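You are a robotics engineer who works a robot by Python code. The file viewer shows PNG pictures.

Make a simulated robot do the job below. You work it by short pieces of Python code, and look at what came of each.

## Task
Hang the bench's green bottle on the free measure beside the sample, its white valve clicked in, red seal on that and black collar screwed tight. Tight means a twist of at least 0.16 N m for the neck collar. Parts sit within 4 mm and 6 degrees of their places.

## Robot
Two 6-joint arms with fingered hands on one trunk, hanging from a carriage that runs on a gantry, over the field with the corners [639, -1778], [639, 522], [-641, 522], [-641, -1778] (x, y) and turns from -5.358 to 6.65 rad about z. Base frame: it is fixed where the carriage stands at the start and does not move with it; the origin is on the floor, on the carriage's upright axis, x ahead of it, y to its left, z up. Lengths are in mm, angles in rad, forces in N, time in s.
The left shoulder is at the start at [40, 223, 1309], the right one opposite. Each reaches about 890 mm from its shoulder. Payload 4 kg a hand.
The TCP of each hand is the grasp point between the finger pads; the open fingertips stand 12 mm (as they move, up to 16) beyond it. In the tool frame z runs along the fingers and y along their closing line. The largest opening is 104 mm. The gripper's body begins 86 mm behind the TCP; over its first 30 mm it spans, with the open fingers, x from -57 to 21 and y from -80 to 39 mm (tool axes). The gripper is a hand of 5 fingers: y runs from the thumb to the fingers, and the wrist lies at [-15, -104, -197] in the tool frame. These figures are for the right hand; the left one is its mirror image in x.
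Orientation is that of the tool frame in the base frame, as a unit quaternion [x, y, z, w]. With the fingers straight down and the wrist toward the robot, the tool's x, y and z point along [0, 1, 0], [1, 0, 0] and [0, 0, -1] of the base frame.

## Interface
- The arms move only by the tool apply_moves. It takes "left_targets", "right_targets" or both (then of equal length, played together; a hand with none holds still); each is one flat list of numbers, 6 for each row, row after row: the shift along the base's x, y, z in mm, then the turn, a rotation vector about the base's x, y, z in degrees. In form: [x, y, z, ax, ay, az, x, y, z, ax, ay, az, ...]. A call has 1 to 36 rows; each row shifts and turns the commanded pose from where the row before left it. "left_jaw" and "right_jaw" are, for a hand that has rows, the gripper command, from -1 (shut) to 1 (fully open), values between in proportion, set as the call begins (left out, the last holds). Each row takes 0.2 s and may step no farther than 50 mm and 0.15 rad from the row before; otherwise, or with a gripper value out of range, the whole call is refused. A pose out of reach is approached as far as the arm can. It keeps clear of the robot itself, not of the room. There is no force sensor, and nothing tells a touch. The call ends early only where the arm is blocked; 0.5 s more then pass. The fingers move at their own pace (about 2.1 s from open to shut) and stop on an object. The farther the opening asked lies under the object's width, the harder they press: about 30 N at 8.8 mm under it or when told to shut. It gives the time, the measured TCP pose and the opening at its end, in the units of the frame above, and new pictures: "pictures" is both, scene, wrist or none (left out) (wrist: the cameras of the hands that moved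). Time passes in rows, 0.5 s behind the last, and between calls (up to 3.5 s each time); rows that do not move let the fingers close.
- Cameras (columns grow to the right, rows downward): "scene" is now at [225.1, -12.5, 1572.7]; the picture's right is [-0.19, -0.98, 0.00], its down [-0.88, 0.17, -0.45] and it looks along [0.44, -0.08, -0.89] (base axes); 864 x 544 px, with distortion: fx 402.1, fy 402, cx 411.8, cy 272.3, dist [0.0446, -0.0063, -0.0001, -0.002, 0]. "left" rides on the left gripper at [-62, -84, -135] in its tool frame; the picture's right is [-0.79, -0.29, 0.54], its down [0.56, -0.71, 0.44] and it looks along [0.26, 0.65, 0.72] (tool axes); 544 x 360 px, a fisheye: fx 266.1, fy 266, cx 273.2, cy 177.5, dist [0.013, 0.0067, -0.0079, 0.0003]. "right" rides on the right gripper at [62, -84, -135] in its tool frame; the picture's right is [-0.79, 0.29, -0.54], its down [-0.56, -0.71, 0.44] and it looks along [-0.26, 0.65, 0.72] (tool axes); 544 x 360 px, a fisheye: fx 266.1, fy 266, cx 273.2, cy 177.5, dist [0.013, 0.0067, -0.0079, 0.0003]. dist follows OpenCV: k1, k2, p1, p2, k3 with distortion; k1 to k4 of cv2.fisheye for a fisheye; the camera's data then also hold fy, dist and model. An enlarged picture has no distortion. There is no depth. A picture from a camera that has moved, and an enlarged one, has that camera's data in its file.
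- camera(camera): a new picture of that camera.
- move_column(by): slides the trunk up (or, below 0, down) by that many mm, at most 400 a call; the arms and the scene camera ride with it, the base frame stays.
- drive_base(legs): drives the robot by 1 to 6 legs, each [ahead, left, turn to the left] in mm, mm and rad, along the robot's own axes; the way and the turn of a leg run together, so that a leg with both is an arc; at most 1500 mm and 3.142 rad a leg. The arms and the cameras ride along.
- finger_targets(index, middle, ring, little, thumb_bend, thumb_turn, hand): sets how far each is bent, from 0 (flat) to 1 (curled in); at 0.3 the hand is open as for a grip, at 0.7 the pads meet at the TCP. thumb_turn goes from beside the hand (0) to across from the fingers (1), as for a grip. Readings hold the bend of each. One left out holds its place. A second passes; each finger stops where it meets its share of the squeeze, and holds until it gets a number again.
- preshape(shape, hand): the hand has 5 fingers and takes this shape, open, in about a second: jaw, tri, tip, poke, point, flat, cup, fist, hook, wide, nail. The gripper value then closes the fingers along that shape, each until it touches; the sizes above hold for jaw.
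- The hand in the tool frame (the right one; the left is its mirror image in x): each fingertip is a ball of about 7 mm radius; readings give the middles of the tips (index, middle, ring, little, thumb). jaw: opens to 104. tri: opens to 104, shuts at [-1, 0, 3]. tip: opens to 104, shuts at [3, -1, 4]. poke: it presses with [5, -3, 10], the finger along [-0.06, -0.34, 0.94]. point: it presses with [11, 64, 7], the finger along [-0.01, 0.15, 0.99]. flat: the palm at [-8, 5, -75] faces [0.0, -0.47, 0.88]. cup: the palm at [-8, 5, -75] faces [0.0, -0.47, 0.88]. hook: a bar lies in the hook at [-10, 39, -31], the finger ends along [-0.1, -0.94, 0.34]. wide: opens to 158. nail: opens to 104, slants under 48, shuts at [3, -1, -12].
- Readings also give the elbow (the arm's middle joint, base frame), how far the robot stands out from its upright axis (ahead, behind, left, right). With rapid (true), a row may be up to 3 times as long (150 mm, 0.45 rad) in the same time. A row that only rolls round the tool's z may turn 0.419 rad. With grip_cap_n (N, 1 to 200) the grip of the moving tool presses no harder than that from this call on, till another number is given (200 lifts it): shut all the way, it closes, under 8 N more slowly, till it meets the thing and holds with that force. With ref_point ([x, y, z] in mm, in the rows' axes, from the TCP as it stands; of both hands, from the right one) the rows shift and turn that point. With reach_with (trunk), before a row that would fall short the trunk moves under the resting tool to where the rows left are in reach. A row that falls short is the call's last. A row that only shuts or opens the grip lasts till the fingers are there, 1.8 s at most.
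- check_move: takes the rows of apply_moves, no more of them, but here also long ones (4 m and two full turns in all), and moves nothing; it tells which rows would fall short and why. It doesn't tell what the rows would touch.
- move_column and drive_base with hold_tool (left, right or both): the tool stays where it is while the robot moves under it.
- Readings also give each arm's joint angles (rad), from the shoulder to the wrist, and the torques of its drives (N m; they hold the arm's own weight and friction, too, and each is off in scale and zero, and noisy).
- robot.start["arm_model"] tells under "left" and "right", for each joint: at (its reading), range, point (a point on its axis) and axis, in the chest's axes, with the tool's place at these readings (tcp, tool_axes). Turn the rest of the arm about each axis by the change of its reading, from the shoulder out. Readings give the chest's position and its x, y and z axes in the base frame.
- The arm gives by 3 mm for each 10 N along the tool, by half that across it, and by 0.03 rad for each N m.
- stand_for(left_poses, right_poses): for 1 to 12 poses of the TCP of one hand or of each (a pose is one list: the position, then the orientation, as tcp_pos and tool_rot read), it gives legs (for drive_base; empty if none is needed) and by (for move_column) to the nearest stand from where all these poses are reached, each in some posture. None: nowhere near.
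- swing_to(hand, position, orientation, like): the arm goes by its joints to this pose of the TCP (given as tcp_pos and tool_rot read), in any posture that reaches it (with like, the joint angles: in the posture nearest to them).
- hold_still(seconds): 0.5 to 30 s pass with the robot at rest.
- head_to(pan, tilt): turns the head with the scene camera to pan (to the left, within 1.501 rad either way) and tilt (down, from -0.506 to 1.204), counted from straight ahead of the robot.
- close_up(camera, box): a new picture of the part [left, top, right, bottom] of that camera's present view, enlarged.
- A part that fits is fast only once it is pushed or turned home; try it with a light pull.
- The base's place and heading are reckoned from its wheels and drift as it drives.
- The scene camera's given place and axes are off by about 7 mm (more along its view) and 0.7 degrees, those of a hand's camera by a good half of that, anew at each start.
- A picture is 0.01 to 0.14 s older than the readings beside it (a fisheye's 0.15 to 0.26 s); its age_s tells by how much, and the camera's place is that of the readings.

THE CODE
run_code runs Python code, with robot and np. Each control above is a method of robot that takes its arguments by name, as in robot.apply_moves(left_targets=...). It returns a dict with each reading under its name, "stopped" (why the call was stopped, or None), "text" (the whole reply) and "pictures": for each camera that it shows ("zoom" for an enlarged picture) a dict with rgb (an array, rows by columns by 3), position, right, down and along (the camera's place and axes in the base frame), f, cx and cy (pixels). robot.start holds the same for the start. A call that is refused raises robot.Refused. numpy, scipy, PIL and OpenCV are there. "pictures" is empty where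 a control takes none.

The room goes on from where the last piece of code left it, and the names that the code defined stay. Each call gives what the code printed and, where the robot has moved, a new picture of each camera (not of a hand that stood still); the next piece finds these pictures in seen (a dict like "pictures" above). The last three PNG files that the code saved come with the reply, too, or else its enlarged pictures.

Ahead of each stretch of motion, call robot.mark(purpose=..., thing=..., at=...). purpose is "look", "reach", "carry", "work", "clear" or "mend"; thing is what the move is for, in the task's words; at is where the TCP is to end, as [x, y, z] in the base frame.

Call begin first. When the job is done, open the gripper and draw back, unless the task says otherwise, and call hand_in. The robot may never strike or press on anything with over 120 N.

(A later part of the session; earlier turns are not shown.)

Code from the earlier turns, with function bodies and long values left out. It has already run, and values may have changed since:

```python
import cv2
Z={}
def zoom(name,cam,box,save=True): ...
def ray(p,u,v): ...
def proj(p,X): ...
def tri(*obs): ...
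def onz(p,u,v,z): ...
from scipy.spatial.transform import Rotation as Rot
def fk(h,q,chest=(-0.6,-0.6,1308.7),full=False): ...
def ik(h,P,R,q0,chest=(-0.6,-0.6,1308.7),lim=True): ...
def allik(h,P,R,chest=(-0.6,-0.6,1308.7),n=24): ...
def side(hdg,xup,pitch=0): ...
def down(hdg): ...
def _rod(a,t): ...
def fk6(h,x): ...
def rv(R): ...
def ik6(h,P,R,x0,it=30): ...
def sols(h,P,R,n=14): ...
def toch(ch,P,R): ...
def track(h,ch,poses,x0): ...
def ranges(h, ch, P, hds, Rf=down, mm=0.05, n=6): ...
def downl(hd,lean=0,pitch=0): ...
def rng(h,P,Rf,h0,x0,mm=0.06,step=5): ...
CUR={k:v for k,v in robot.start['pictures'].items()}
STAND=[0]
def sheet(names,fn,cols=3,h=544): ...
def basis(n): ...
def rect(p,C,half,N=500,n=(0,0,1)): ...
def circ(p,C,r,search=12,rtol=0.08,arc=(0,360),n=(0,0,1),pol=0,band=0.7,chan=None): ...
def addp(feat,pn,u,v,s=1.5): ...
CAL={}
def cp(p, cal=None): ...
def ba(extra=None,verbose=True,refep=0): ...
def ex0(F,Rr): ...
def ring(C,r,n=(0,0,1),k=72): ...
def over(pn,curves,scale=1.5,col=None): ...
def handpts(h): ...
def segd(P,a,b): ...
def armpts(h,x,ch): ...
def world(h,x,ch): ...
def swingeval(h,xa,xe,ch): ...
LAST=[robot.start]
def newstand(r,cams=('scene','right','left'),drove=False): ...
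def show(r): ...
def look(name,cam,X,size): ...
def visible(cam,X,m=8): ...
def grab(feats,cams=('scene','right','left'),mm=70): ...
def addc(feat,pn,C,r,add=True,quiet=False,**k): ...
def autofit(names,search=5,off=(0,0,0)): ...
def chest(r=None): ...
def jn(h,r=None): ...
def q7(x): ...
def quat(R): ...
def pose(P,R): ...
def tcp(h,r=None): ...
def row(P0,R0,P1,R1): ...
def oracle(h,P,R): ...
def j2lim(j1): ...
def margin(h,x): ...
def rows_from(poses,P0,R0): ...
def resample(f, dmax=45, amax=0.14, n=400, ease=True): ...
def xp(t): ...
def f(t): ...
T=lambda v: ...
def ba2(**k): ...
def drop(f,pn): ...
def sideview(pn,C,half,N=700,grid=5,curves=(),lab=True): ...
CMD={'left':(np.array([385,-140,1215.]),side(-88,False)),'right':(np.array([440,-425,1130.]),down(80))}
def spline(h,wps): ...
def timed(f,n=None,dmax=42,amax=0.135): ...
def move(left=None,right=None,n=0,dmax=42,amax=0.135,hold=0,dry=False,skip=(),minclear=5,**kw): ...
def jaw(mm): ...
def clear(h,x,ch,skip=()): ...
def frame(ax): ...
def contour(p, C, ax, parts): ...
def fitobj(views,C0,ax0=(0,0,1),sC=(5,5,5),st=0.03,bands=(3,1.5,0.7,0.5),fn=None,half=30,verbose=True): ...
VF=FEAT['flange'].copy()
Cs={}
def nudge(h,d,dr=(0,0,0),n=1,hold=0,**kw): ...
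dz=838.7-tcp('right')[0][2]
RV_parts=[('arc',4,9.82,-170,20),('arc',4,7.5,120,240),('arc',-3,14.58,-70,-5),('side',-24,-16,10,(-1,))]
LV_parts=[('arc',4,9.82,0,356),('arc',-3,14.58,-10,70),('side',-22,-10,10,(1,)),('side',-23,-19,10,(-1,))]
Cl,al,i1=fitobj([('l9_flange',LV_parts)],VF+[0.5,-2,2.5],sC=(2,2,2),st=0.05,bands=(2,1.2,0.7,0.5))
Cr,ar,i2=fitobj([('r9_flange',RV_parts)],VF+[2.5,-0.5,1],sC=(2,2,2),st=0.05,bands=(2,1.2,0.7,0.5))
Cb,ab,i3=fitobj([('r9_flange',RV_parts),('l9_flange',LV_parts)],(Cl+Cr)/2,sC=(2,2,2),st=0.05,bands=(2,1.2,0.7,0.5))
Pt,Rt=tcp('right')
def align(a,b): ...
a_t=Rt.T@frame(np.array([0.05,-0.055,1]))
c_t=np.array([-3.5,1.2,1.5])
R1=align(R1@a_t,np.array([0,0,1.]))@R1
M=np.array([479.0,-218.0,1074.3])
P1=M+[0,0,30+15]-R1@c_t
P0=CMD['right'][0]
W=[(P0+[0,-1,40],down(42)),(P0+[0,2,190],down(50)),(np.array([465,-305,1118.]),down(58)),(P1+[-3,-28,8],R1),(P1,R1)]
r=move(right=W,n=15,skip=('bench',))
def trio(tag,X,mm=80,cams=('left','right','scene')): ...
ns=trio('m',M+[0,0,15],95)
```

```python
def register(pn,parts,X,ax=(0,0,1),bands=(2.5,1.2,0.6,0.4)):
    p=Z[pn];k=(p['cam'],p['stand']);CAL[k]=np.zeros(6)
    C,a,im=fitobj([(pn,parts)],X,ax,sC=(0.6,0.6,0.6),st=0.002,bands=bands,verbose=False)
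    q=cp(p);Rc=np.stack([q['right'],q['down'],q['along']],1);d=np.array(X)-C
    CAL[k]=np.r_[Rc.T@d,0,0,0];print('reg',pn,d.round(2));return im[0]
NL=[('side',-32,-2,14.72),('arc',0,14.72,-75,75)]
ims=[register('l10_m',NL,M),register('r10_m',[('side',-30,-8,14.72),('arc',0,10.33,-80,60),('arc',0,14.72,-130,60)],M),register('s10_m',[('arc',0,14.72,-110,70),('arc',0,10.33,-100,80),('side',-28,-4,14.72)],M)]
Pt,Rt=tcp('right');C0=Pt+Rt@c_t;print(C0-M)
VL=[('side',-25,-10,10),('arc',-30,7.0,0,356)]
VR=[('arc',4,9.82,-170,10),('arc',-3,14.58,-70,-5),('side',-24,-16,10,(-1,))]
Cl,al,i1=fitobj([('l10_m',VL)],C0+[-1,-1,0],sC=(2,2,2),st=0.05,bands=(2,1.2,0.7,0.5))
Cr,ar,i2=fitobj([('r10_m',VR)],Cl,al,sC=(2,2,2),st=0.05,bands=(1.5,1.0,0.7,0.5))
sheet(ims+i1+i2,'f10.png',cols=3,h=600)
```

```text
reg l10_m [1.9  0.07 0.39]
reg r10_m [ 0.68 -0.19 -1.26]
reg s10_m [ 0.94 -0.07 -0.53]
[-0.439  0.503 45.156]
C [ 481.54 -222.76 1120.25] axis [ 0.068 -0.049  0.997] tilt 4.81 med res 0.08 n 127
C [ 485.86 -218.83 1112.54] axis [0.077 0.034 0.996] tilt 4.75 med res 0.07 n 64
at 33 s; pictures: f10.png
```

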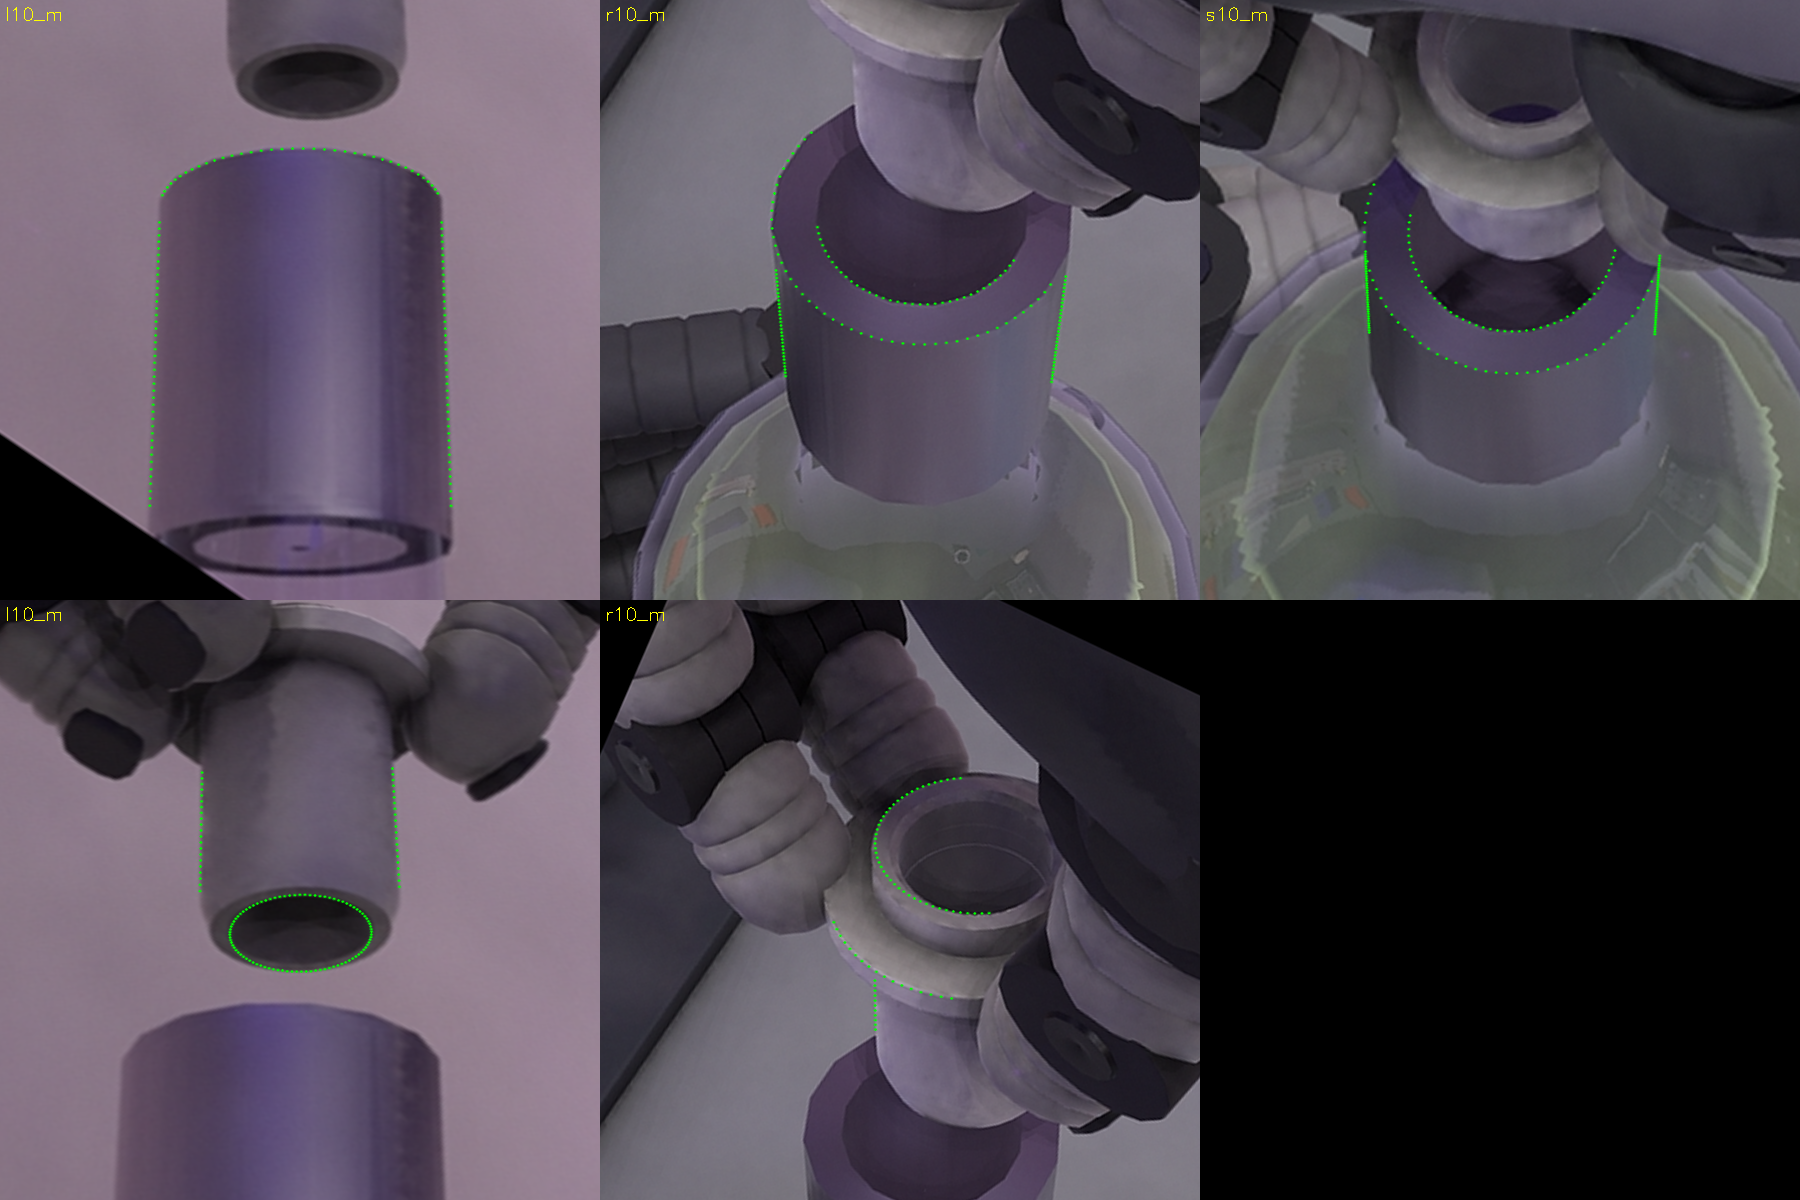

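```python
def enh(im,lo=1,hi=99.5):
    a,b=np.percentile(im[im.sum(2)>0],[lo,hi]);return (np.clip((im.astype(float)-a)/(b-a),0,1)**0.8*255).astype(np.uint8)
def prof(pn,C,ax,arcs,sides=(),half=22,zc=-13,N=800):
    p=cp(Z[pn]);C=np.array(C,float);ax=np.array(ax,float)
    im,vp=sideview(pn,C+zc*ax,half,N=N,lab=False);im=enh(im)
    X=[contour(p,C,ax,[('arc',z,r,0,356)])[0][::2] for z,r in arcs]+[contour(p,C,ax,[('side',*s)])[0] for s in sides]
    cols=[(0,255,0),(255,255,0),(0,255,255),(255,0,255),(255,128,0),(255,0,0),(0,128,255)]
    for i,c in enumerate(X):
        for a in proj(vp,c): cv2.circle(im,(int(a[0]*16),int(a[1]*16)),16,cols[i%7],-1,cv2.LINE_AA,4)
    return im
ARC=[(4,9.82),(4,7.7),(0,14.58),(-3,14.58),(-26,10),(-30,8.7),(-30,7.0)]
C8=Cs['l8_flange'][0];C6=addc('stub','r6_flange',VF+[0,0,4],9.82,add=False,search=1.5,rtol=0.02)['C']-[0,0,4]
sheet([prof('l8_flange',C8,(0,0,1),ARC),prof('r6_flange',C6,(0,0,1),ARC)],'p10.png',h=800)
Cg=np.array([480.3,-220.5,1119]);
sheet([prof(n,Cg,(0,0,1),ARC,half=26,N=660) for n in ('l10_m','r10_m','s10_m')],'q10.png',h=660)
```

```text
stub r6_flange [ 461.77 -338.13  838.81] r 9.82 rms 0.10 n 119
at 33 s; pictures: p10.png, q10.png
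```

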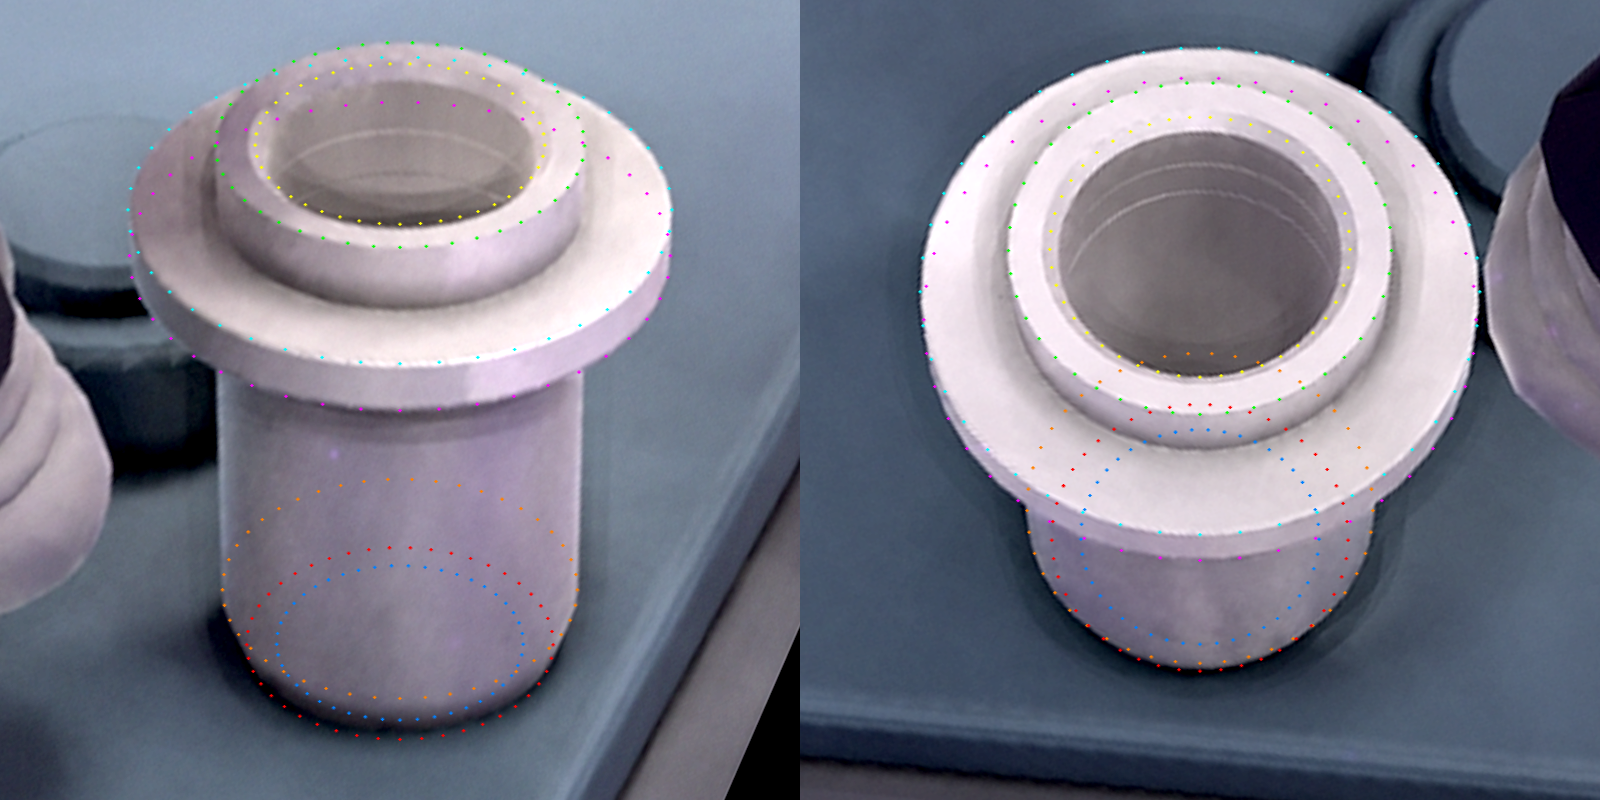

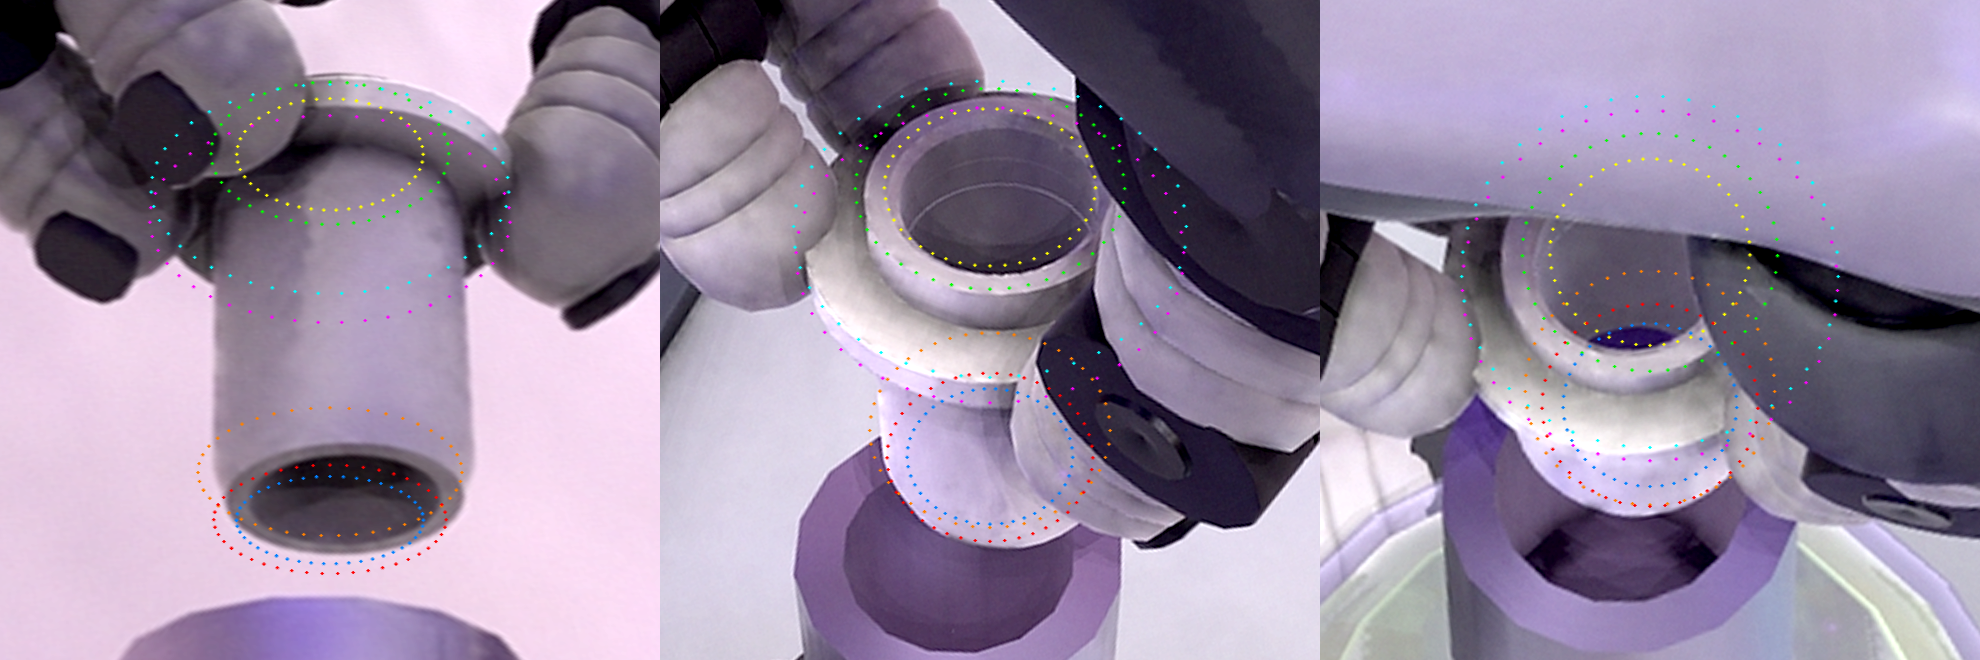

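```python
VL=[('side',-24,-12,10),('arc',-29,7.0,0,356),('arc',0,14.58,0,45),('arc',-3,14.58,0,55),('arc',-29,8.75,120,240)]
VR=[('arc',4,9.82,-100,10),('arc',4,8.0,-50,30),('arc',0,14.58,-65,-5),('arc',-3,14.58,-70,-5),('side',-24,-19,10,(-1,)),('arc',-26,10,-80,-30)]
VS=[('arc',4,9.82,-90,20),('arc',4,8.0,-60,30),('arc',-26,10,-50,40),('arc',0,14.58,-60,20)]
Cv,av,ims=fitobj([('l10_m',VL),('r10_m',VR),('s10_m',VS)],Cg+[0.5,-1,-0.5],(0.02,0,1),sC=(2,2,2),st=0.05,bands=(1.2,1.0,0.7,0.5,0.4),half=22)
print('top-M',Cv-M,'bottom-M',Cv-29*av-M)
sheet([enh(i) for i in ims],'f10.png',h=640)
```

```text
C [ 480.06 -221.38 1118.95] axis [0.005 0.01  1.   ] tilt 1.02 med res 0.10 n 250
top-M [ 1.064 -3.381 44.651] bottom-M [ 0.919 -3.66  15.652]
at 33 s; pictures: f10.png
```

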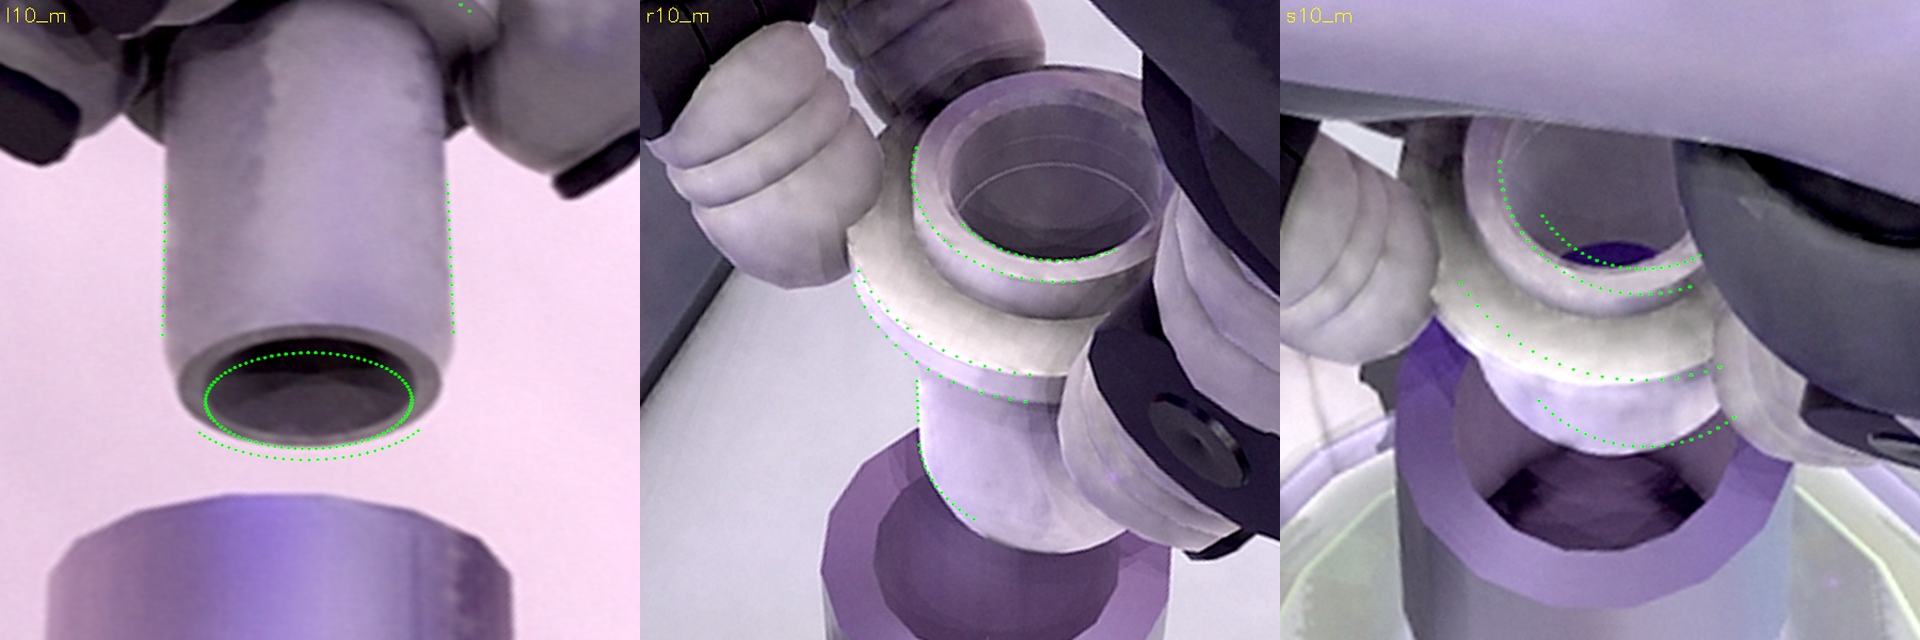

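```python
rc=robot.camera(camera='scene');print(rc.keys(),rc['text'])
def fresh():
    r=dict(LAST[0]);r['pictures']={};return newstand(r)
s=fresh();ns=trio('m',M+[0,0,15],95)
for c in ('left','right','scene'): print(c,CUR[c]['position'],Z[c[0]+'10_m']['position'],CUR[c]['along'],Z[c[0]+'10_m']['along'],CUR[c]['age_s'])
NR=[('side',-30,-8,14.72),('arc',0,10.33,-80,60),('arc',0,14.72,-130,60)];NS=[('arc',0,14.72,-110,70),('arc',0,10.33,-100,80),('side',-28,-4,14.72)]
for n,p_ in zip(ns,(NL,NR,NS)): register(n,p_,M)
Cg=M+[0,-0.5,45]
sheet([prof(n,Cg,(0,0,1),[(4,9.82),(4,8),(0,14.58),(-3,14.58),(-26,10),(-29,8.7),(-29,7.0)],half=26,N=660) for n in ns],'q11.png',h=660)
```

```text
dict_keys(['stopped', 'text', 'taken', 'pictures']) taken
left [ 373.2 -106.5 1002.9] [ 373.2 -106.5 1002.9] [ 0.763 -0.595 -0.253] [ 0.763 -0.595 -0.253] 0.202
right [ 375.  -263.5 1253.2] [ 375.  -263.5 1253.2] [ 0.559  0.447 -0.698] [ 0.559  0.447 -0.698] 0.242
scene [ 233.1 -211.2 1753.7] [ 233.1 -211.2 1753.7] [ 0.445  0.055 -0.894] [ 0.445  0.055 -0.894] 0.101
reg l11_m [1.91 0.06 0.39]
reg r11_m [ 0.7  -0.18 -1.28]
reg s11_m [ 0.9  -0.07 -0.41]
at 33 s; pictures: q11.png
```

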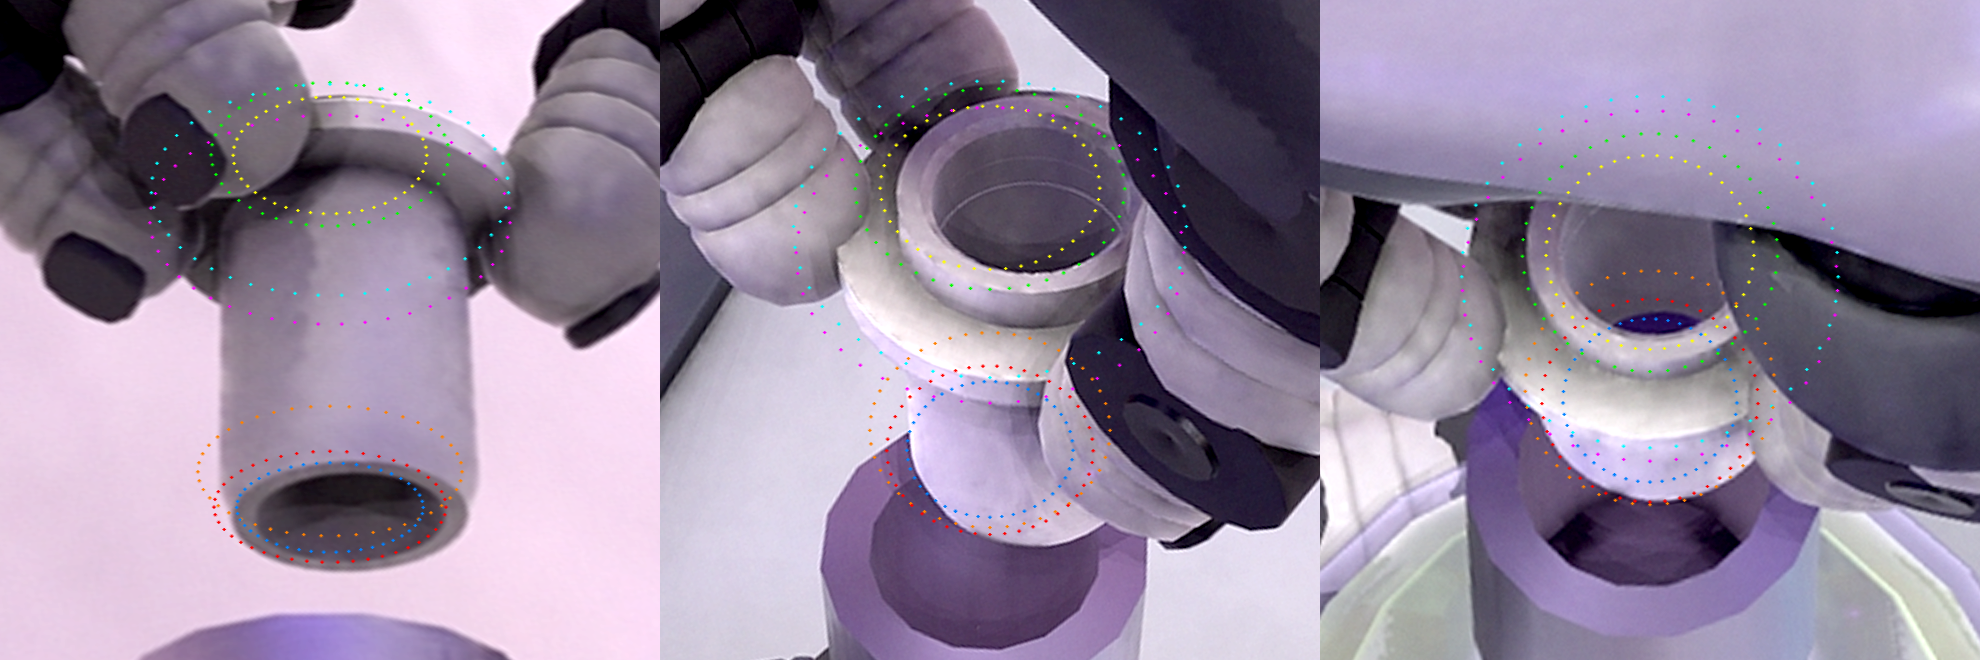

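```python
r=robot.hold_still(seconds=0.5);show(r);print(r['right_fingertips']);s=newstand(r);ns=trio('m',M+[0,0,15],95)
for c in ('left','right','scene'): print(c,CUR[c]['position'],CUR[c]['along'],CUR[c]['age_s'])
for n,p_ in zip(ns,(NL,NR,NS)): register(n,p_,M)
VARC=[(4,9.82),(4,8),(0,14.58),(-3,14.58),(-26,10),(-29,8.7),(-29,7.0)]
sheet([prof(n,Cg,(0,0,1),VARC,half=26,N=660) for n in ns],'q12.png',h=660)
```

```text
stopped None; clock 33.8; left_tcp_pos [479.0, -226.7, 943.4]; left_tool_rot [0.455, 0.54, -0.454, 0.543]; left_opening 68.1; left_joint angles [0.457, -0.143, 0.0, 0.358, 1.909, -1.086, -0.874]; right_tcp_pos [474.7, -217.3, 1120.6]; right_tool_rot [0.225, 0.974, -0.006, 0.035]; right_opening 20.6; right_joint angles [0.147, 0.016, 0.0, 2.004, -2.719, 1.62, 2.454]; chest position [14.4, -268.7, 1490.1]; robot x, y, heading [15.1, -267.9, 0.313]; 
[[6.7, 14.9, 4.1], [-10.1, 17.9, 4.8], [-26.9, -3.8, -65.8], [-43.2, -6.7, -70.7], [-0.5, -17.9, 2.4]]
left [ 373.2 -106.5 1002.8] [ 0.763 -0.595 -0.253] 0.214
right [ 374.9 -263.9 1253. ] [ 0.56   0.448 -0.697] 0.22
scene [ 233.1 -211.2 1753.6] [ 0.445  0.055 -0.894] 0.112
reg l12_m [1.9  0.03 0.45]
reg r12_m [ 1.06  2.27 -1.38]
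reg s12_m [ 1.04 -0.18 -0.63]
at 34 s; pictures: scene, q12.png
```

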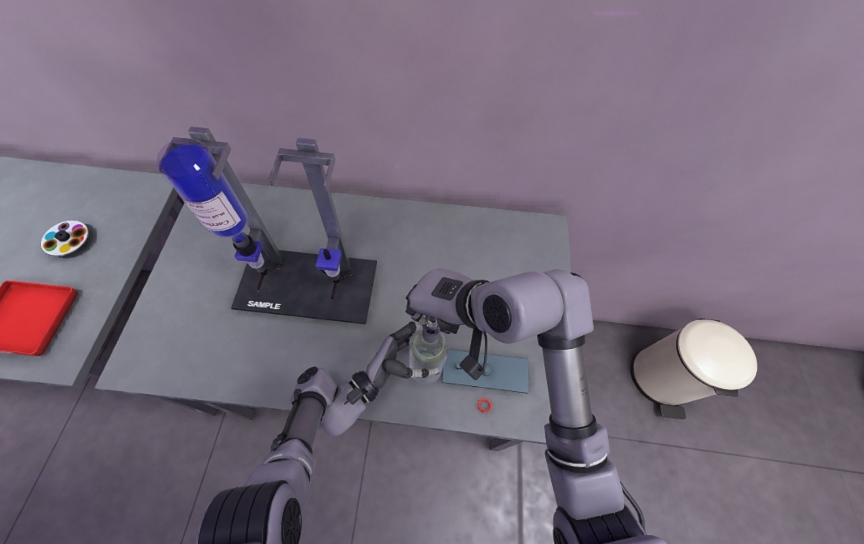

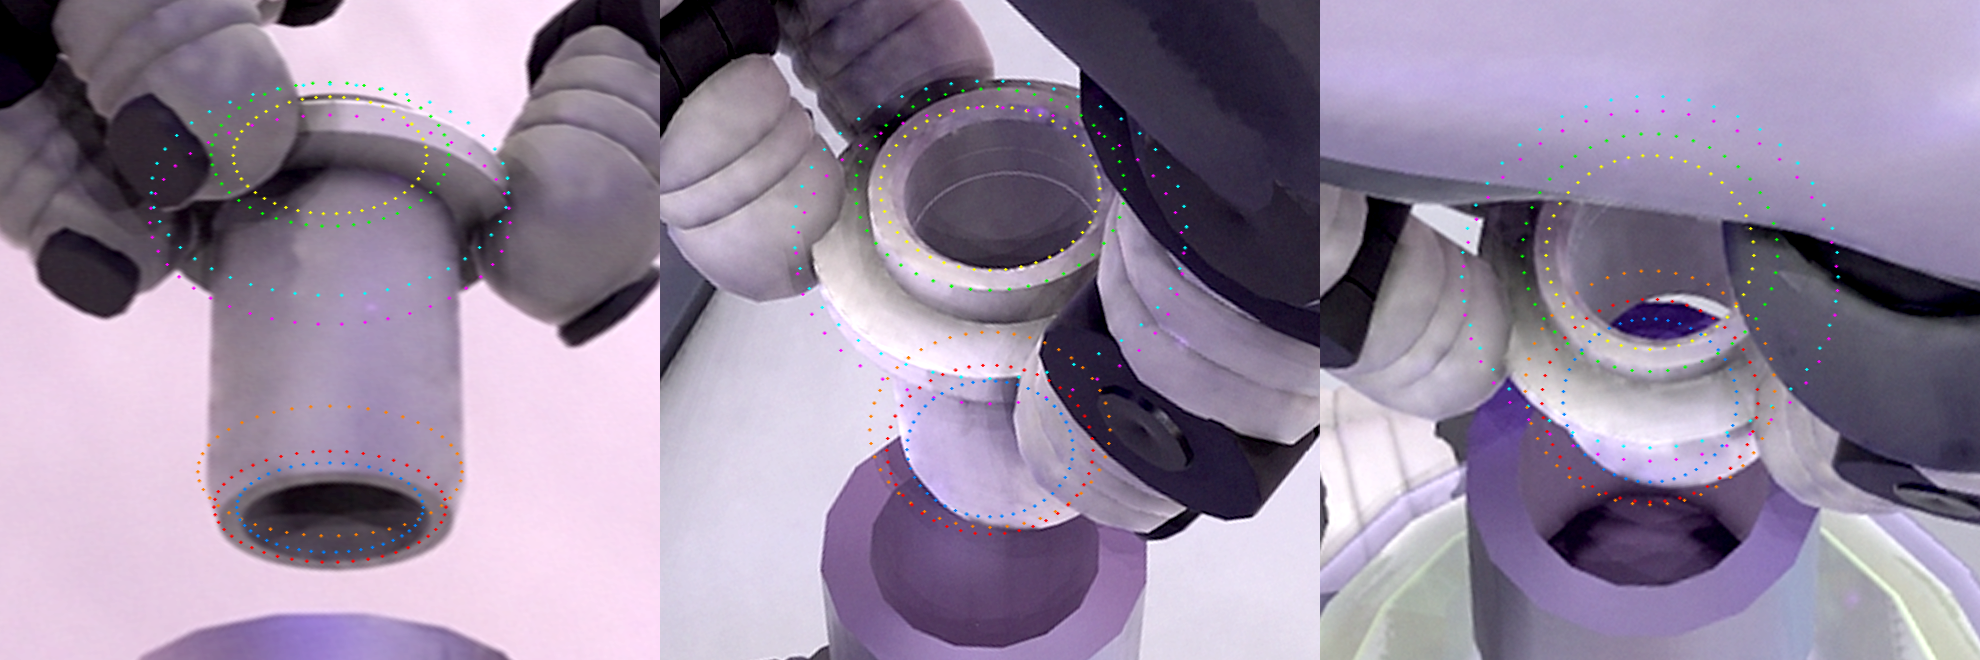

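```python
VS=[('arc',4,9.82,-90,20),('arc',4,8.0,-60,30),('arc',-26,10,-40,40),('arc',0,14.58,-40,20)]
Cv,av,ims=fitobj(list(zip(ns,(VL,VR,VS))),Cg+[0.5,-1,-0.3],(-0.04,0.03,1),sC=(2,2,2),st=0.08,bands=(1.2,1.0,0.7,0.5,0.4),half=22)
print('top-M',Cv-M,'bottom-M',Cv-29*av-M)
sheet([prof(n,Cv,av,VARC,half=26,N=660) for n in ns],'q12.png',h=660)
```

```text
C [ 479.48 -219.45 1119.47] axis [-0.035  0.044  0.998] tilt 0.85 med res 0.08 n 352
top-M [ 0.483 -1.454 45.166] bottom-M [ 1.499 -2.731 16.212]
at 34 s; pictures: q12.png
```

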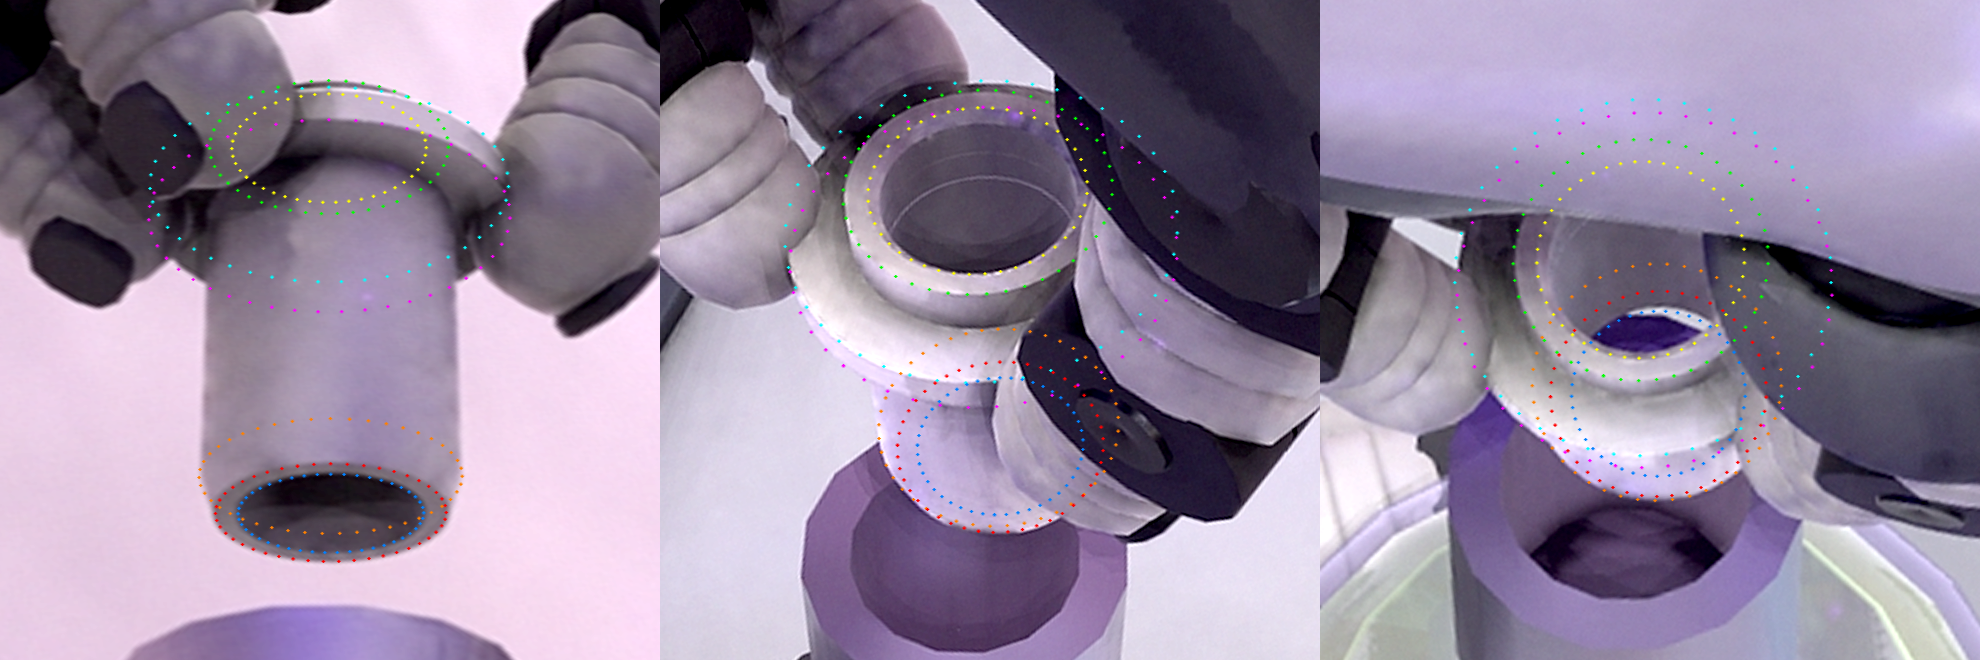

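```python
def correct(h,Xnow,anow,Xgoal,agoal=(0,0,1),n=2,hold=1,**kw):
    # moves the held thing's point Xnow to Xgoal and its axis anow to agoal
    P,R=tcp(h);dR=align(np.array(anow,float),frame(np.array(agoal,float)));P2=np.array(Xgoal)+dR@(P-np.array(Xnow))
    return nudge(h,P2-P,np.degrees(rv(dR)),n=n,hold=hold,**kw)
def meas_valve(C0,a0,fn):
    s=newstand(LAST[0]);ns=trio('m',M+[0,0,12],95)
    for n,p_ in zip(ns,(NL,NR,NS)): register(n,p_,M)
    C,a,ims=fitobj(list(zip(ns,(VL,VR,VS))),C0,a0,sC=(2,2,2),st=0.08,bands=(1.5,1.0,0.7,0.5,0.4),half=22)
    print('top-M',C-M,'bottom-M',C-29*a-M)
    sheet([prof(n,C,a,VARC,half=28,N=660,zc=-17) for n in ns],fn,h=660);return C,a
r=correct('right',Cv-29*av,av,M+[0,0,4.5]);print(r['right_fingertips'])
NR=[('side',-30,-10,14.72),('arc',0,10.33,-50,40),('arc',0,14.72,-90,40)];NS=[('arc',0,14.72,-80,50),('arc',0,10.33,-50,50),('side',-28,-8,14.72)]
VL=[('side',-24,-12,10),('arc',-29,7.0,-80,80),('arc',0,14.58,0,45),('arc',-3,14.58,0,55),('arc',-29,8.75,-90,90)]
Cv,av=meas_valve(M+[0,0,33.5],(0,0,1),'q13.png')
```

```text
right at [ 475.  -217.8 1108.7] off [ 0.2 -1.7 -0.4] [ 0.02  0.11 -0.07] open 20.6 stopped None tq [8.91, -0.68, 0.1, 5.07, 0.75, -0.37, -0.05] t 34.9
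[[7.0, 15.4, 2.6], [-10.1, 17.9, 4.8], [-26.9, -3.8, -65.8], [-43.2, -6.7, -70.7], [-0.5, -17.9, 2.4]]
reg l13_m [1.89 0.13 0.37]
reg r13_m [ 0.42  1.47 -2.02]
reg s13_m [ 1.43 -0.18 -1.82]
C [ 479.13 -219.08 1106.65] axis [-0.004 -0.002  1.   ] tilt 0.24 med res 0.09 n 268
top-M [ 0.126 -1.079 32.348] bottom-M [ 0.23  -1.02   3.348]
at 35 s; pictures: scene, right, q13.png
```

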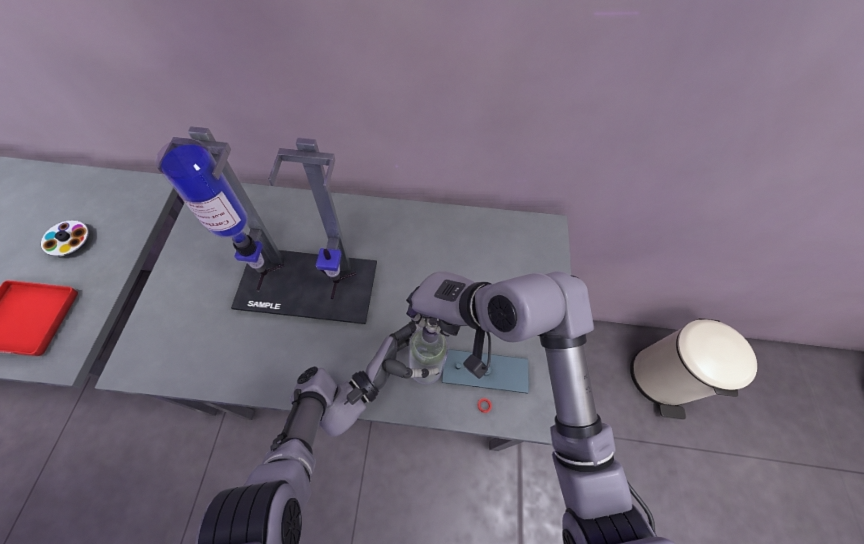

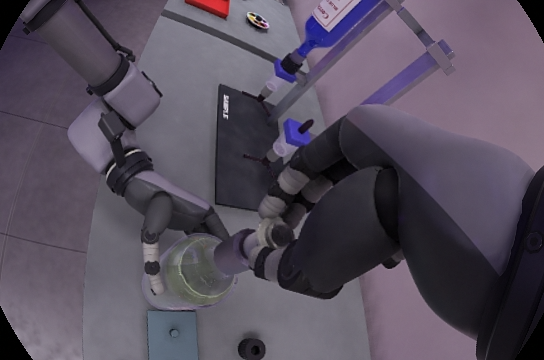

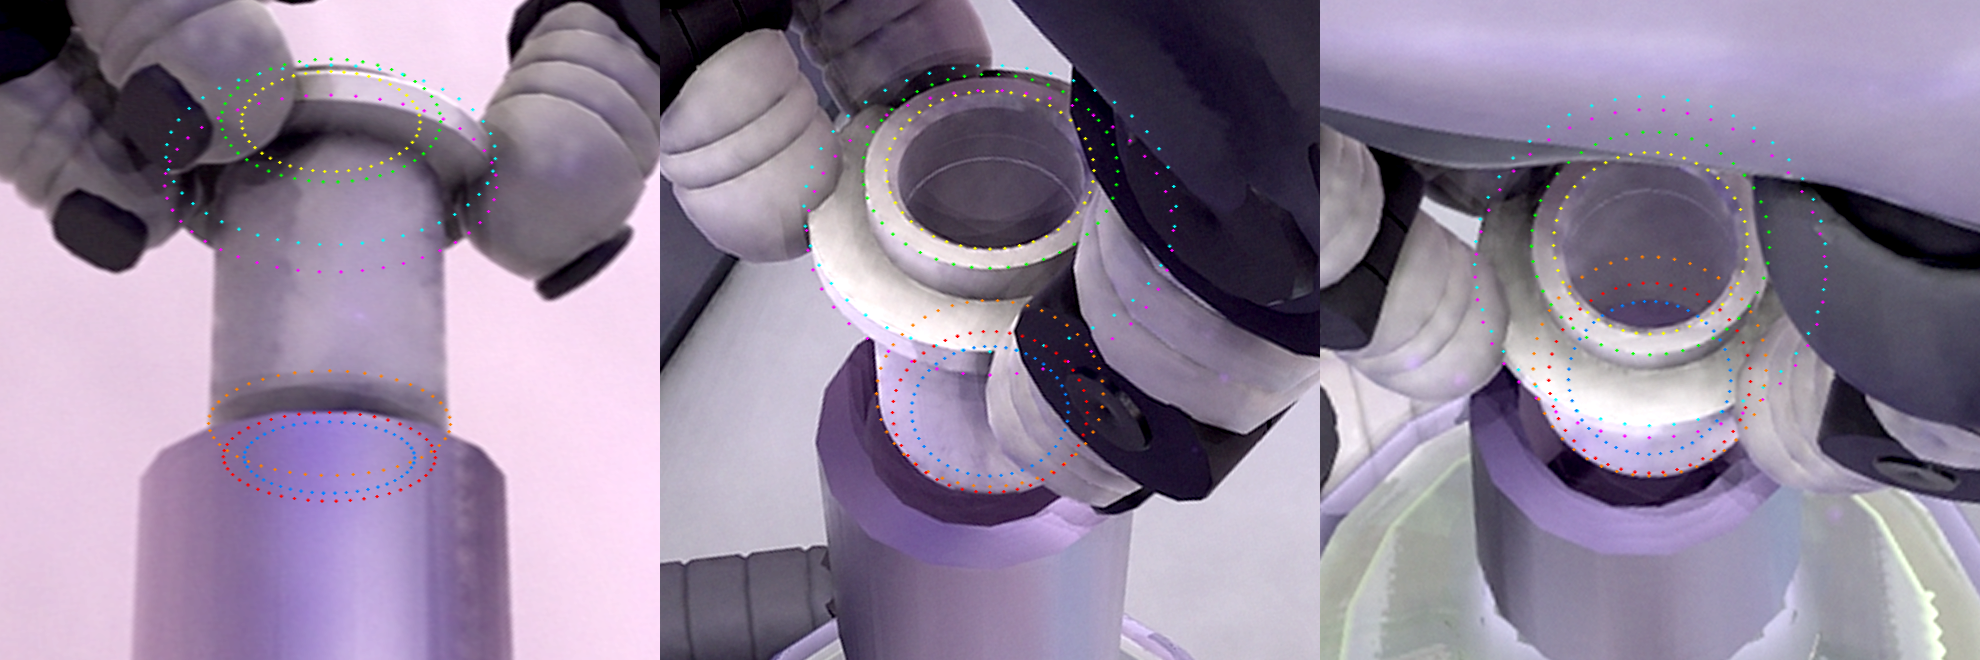

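```python
robot.mark(purpose='carry',thing='white valve',at=[475,-217,1085])
rows=[-0.2,1.0,-2,0,0,0, 0,0,-3,0,0,0, 0,0,-5,0,0,0, 0,0,-7,0,0,0, 0,0,-6,0,0,0]+[0]*6
def raw(h,rows,**kw):
    r=robot.apply_moves(**{h+'_targets':[float(a) for a in rows]},**kw);LAST[0]=r;P,R=CMD[h]
    for w in np.array(rows,float).reshape(-1,6): P=P+w[:3];R=Rot.from_rotvec(np.radians(w[3:])).as_matrix()@R
    CMD[h]=(P,R);Pm,Rm=tcp(h,r)
    print(h,'at',Pm,'off',(Pm-P).round(1),np.degrees(rv(Rm@R.T)).round(2),'open',r[h+'_opening'],'stopped',r['stopped'],'tq',r[h+'_joint torques'],'t',r['clock']);return r
r=raw('right',rows);print(r['right_fingertips'])
s=newstand(r);ns=trio('m',M+[0,0,5],95)
register(ns[0],[('side',-32,-5,14.72),('arc',0,14.72,-10,60)],M)
for n in ns[1:]: CAL[(Z[n]['cam'],s)]=CAL[(Z[n]['cam'],s-1)]
sheet([prof(n,M+[0,0,9.3],(0,0,1),VARC[:4],half=30,N=660,zc=-6) for n in ns],'q14.png',h=660)
```

```text
right at [ 474.1 -216.4 1084.3] off [-0.5 -1.3 -1.8] [ 0.13  0.08 -0.07] open 20.6 stopped None tq [7.97, -1.62, 0.06, 4.96, 0.89, -0.09, -0.02] t 36.6
[[7.0, 15.4, 2.6], [-10.1, 17.9, 4.8], [-26.9, -3.8, -65.8], [-43.2, -6.7, -70.7], [-0.5, -17.9, 2.4]]
reg l14_m [ 2.09 -0.09  0.34]
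at 37 s; pictures: scene, right, q14.png
```

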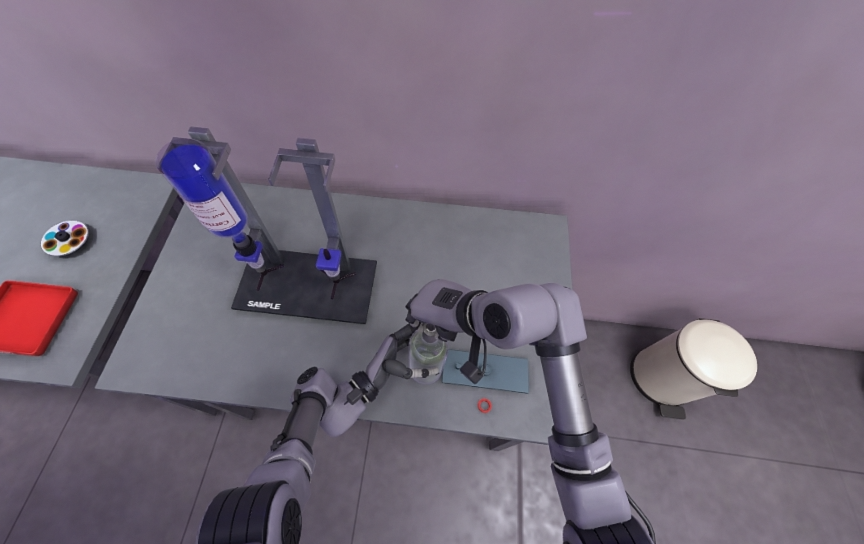

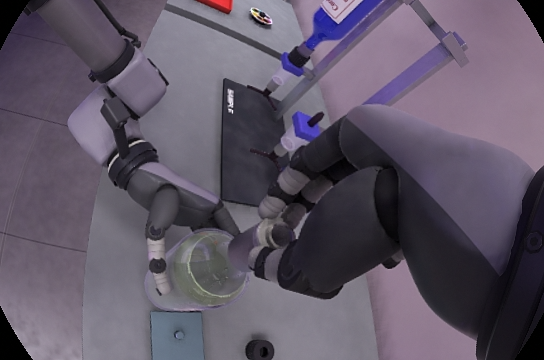

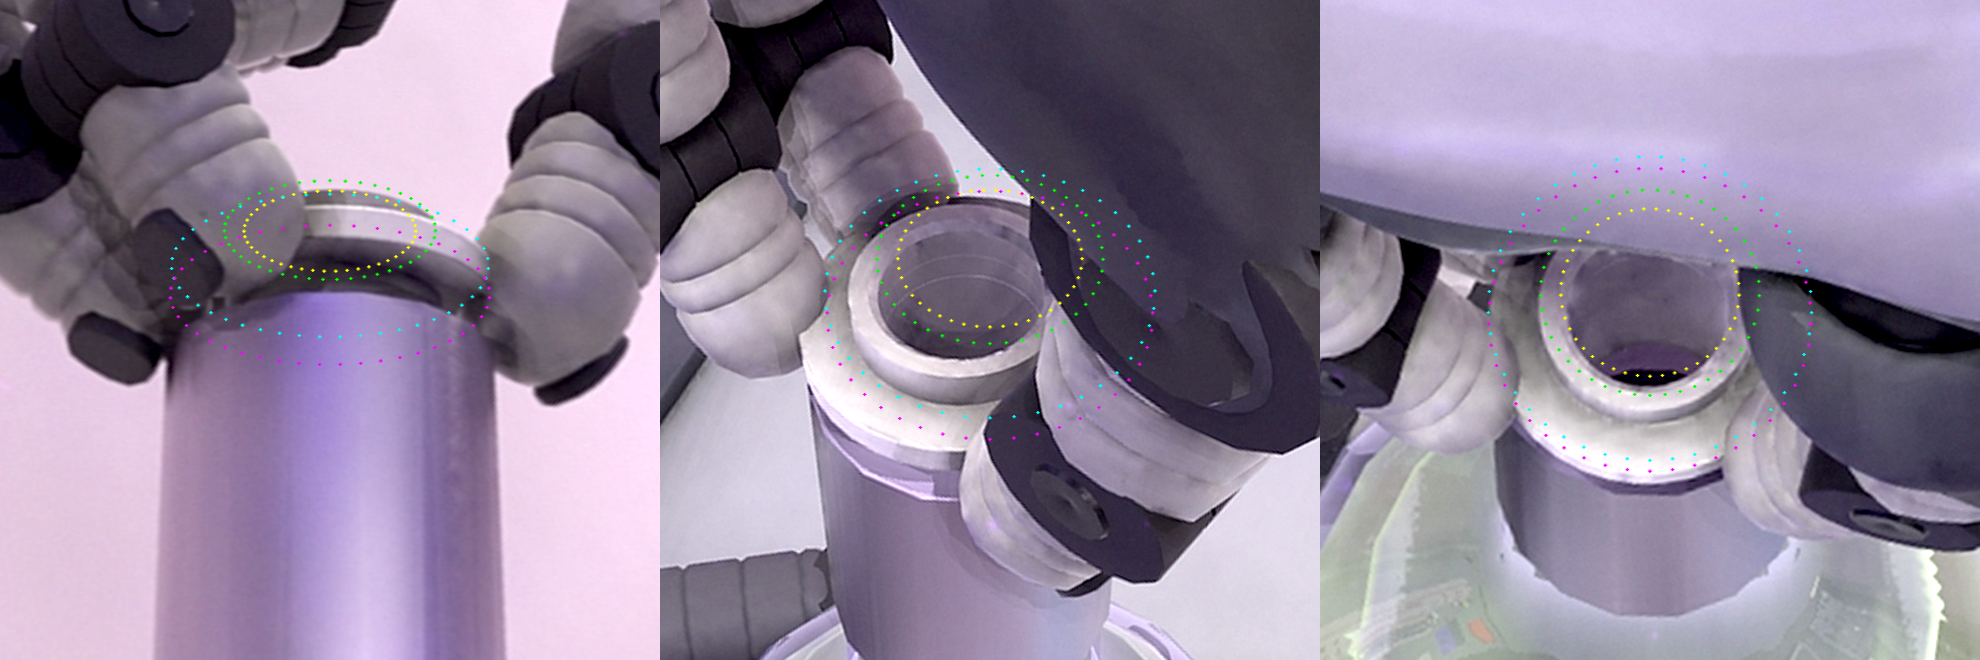

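```python
robot.mark(purpose='work',thing='white valve',at=[477,-218,1092])
r=raw('right',[0]*6+[0,0,2,0,0,0]+[1,-0.5,8,0,0,0]+[1.2,-0.6,9,0,0,0],right_jaw=jaw(38))
r=raw('right',[0]*6,right_jaw=-1,grip_cap_n=12);print(r['right_fingertips'])
s=newstand(r);ns=trio('m',M+[0,0,8],95)
NLB=[('side',-32,-5,14.72),('arc',0,14.72,-60,60)]
register(ns[0],NLB,M)
sheet([prof(n,M+[0,0,3],(0,0,1),VARC[:4],half=30,N=660,zc=3) for n in ns],'q15.png',h=660)
```

```text
right at [ 475.3 -217.9 1103.2] off [-1.5 -1.7 -1.9] [ 0.02  0.11 -0.07] open 39.5 stopped None tq [9.4, -0.22, 0.05, 4.79, 0.82, -0.39, -0.05] t 38.9
right at [ 475.2 -217.8 1103. ] off [-1.6 -1.6 -2.1] [ 0.02  0.11 -0.07] open 0.0 stopped None tq [9.09, -0.48, 0.08, 5.04, 0.77, -0.39, -0.06] t 40.8
[[6.4, 5.7, 3.6], [-10.8, 2.6, 1.9], [-26.4, -7.2, -58.6], [-42.4, -9.8, -64.1], [-1.2, -3.7, 2.2]]
reg l15_m [ 2.   -0.02 -0.61]
at 41 s; pictures: scene, right, q15.png
```

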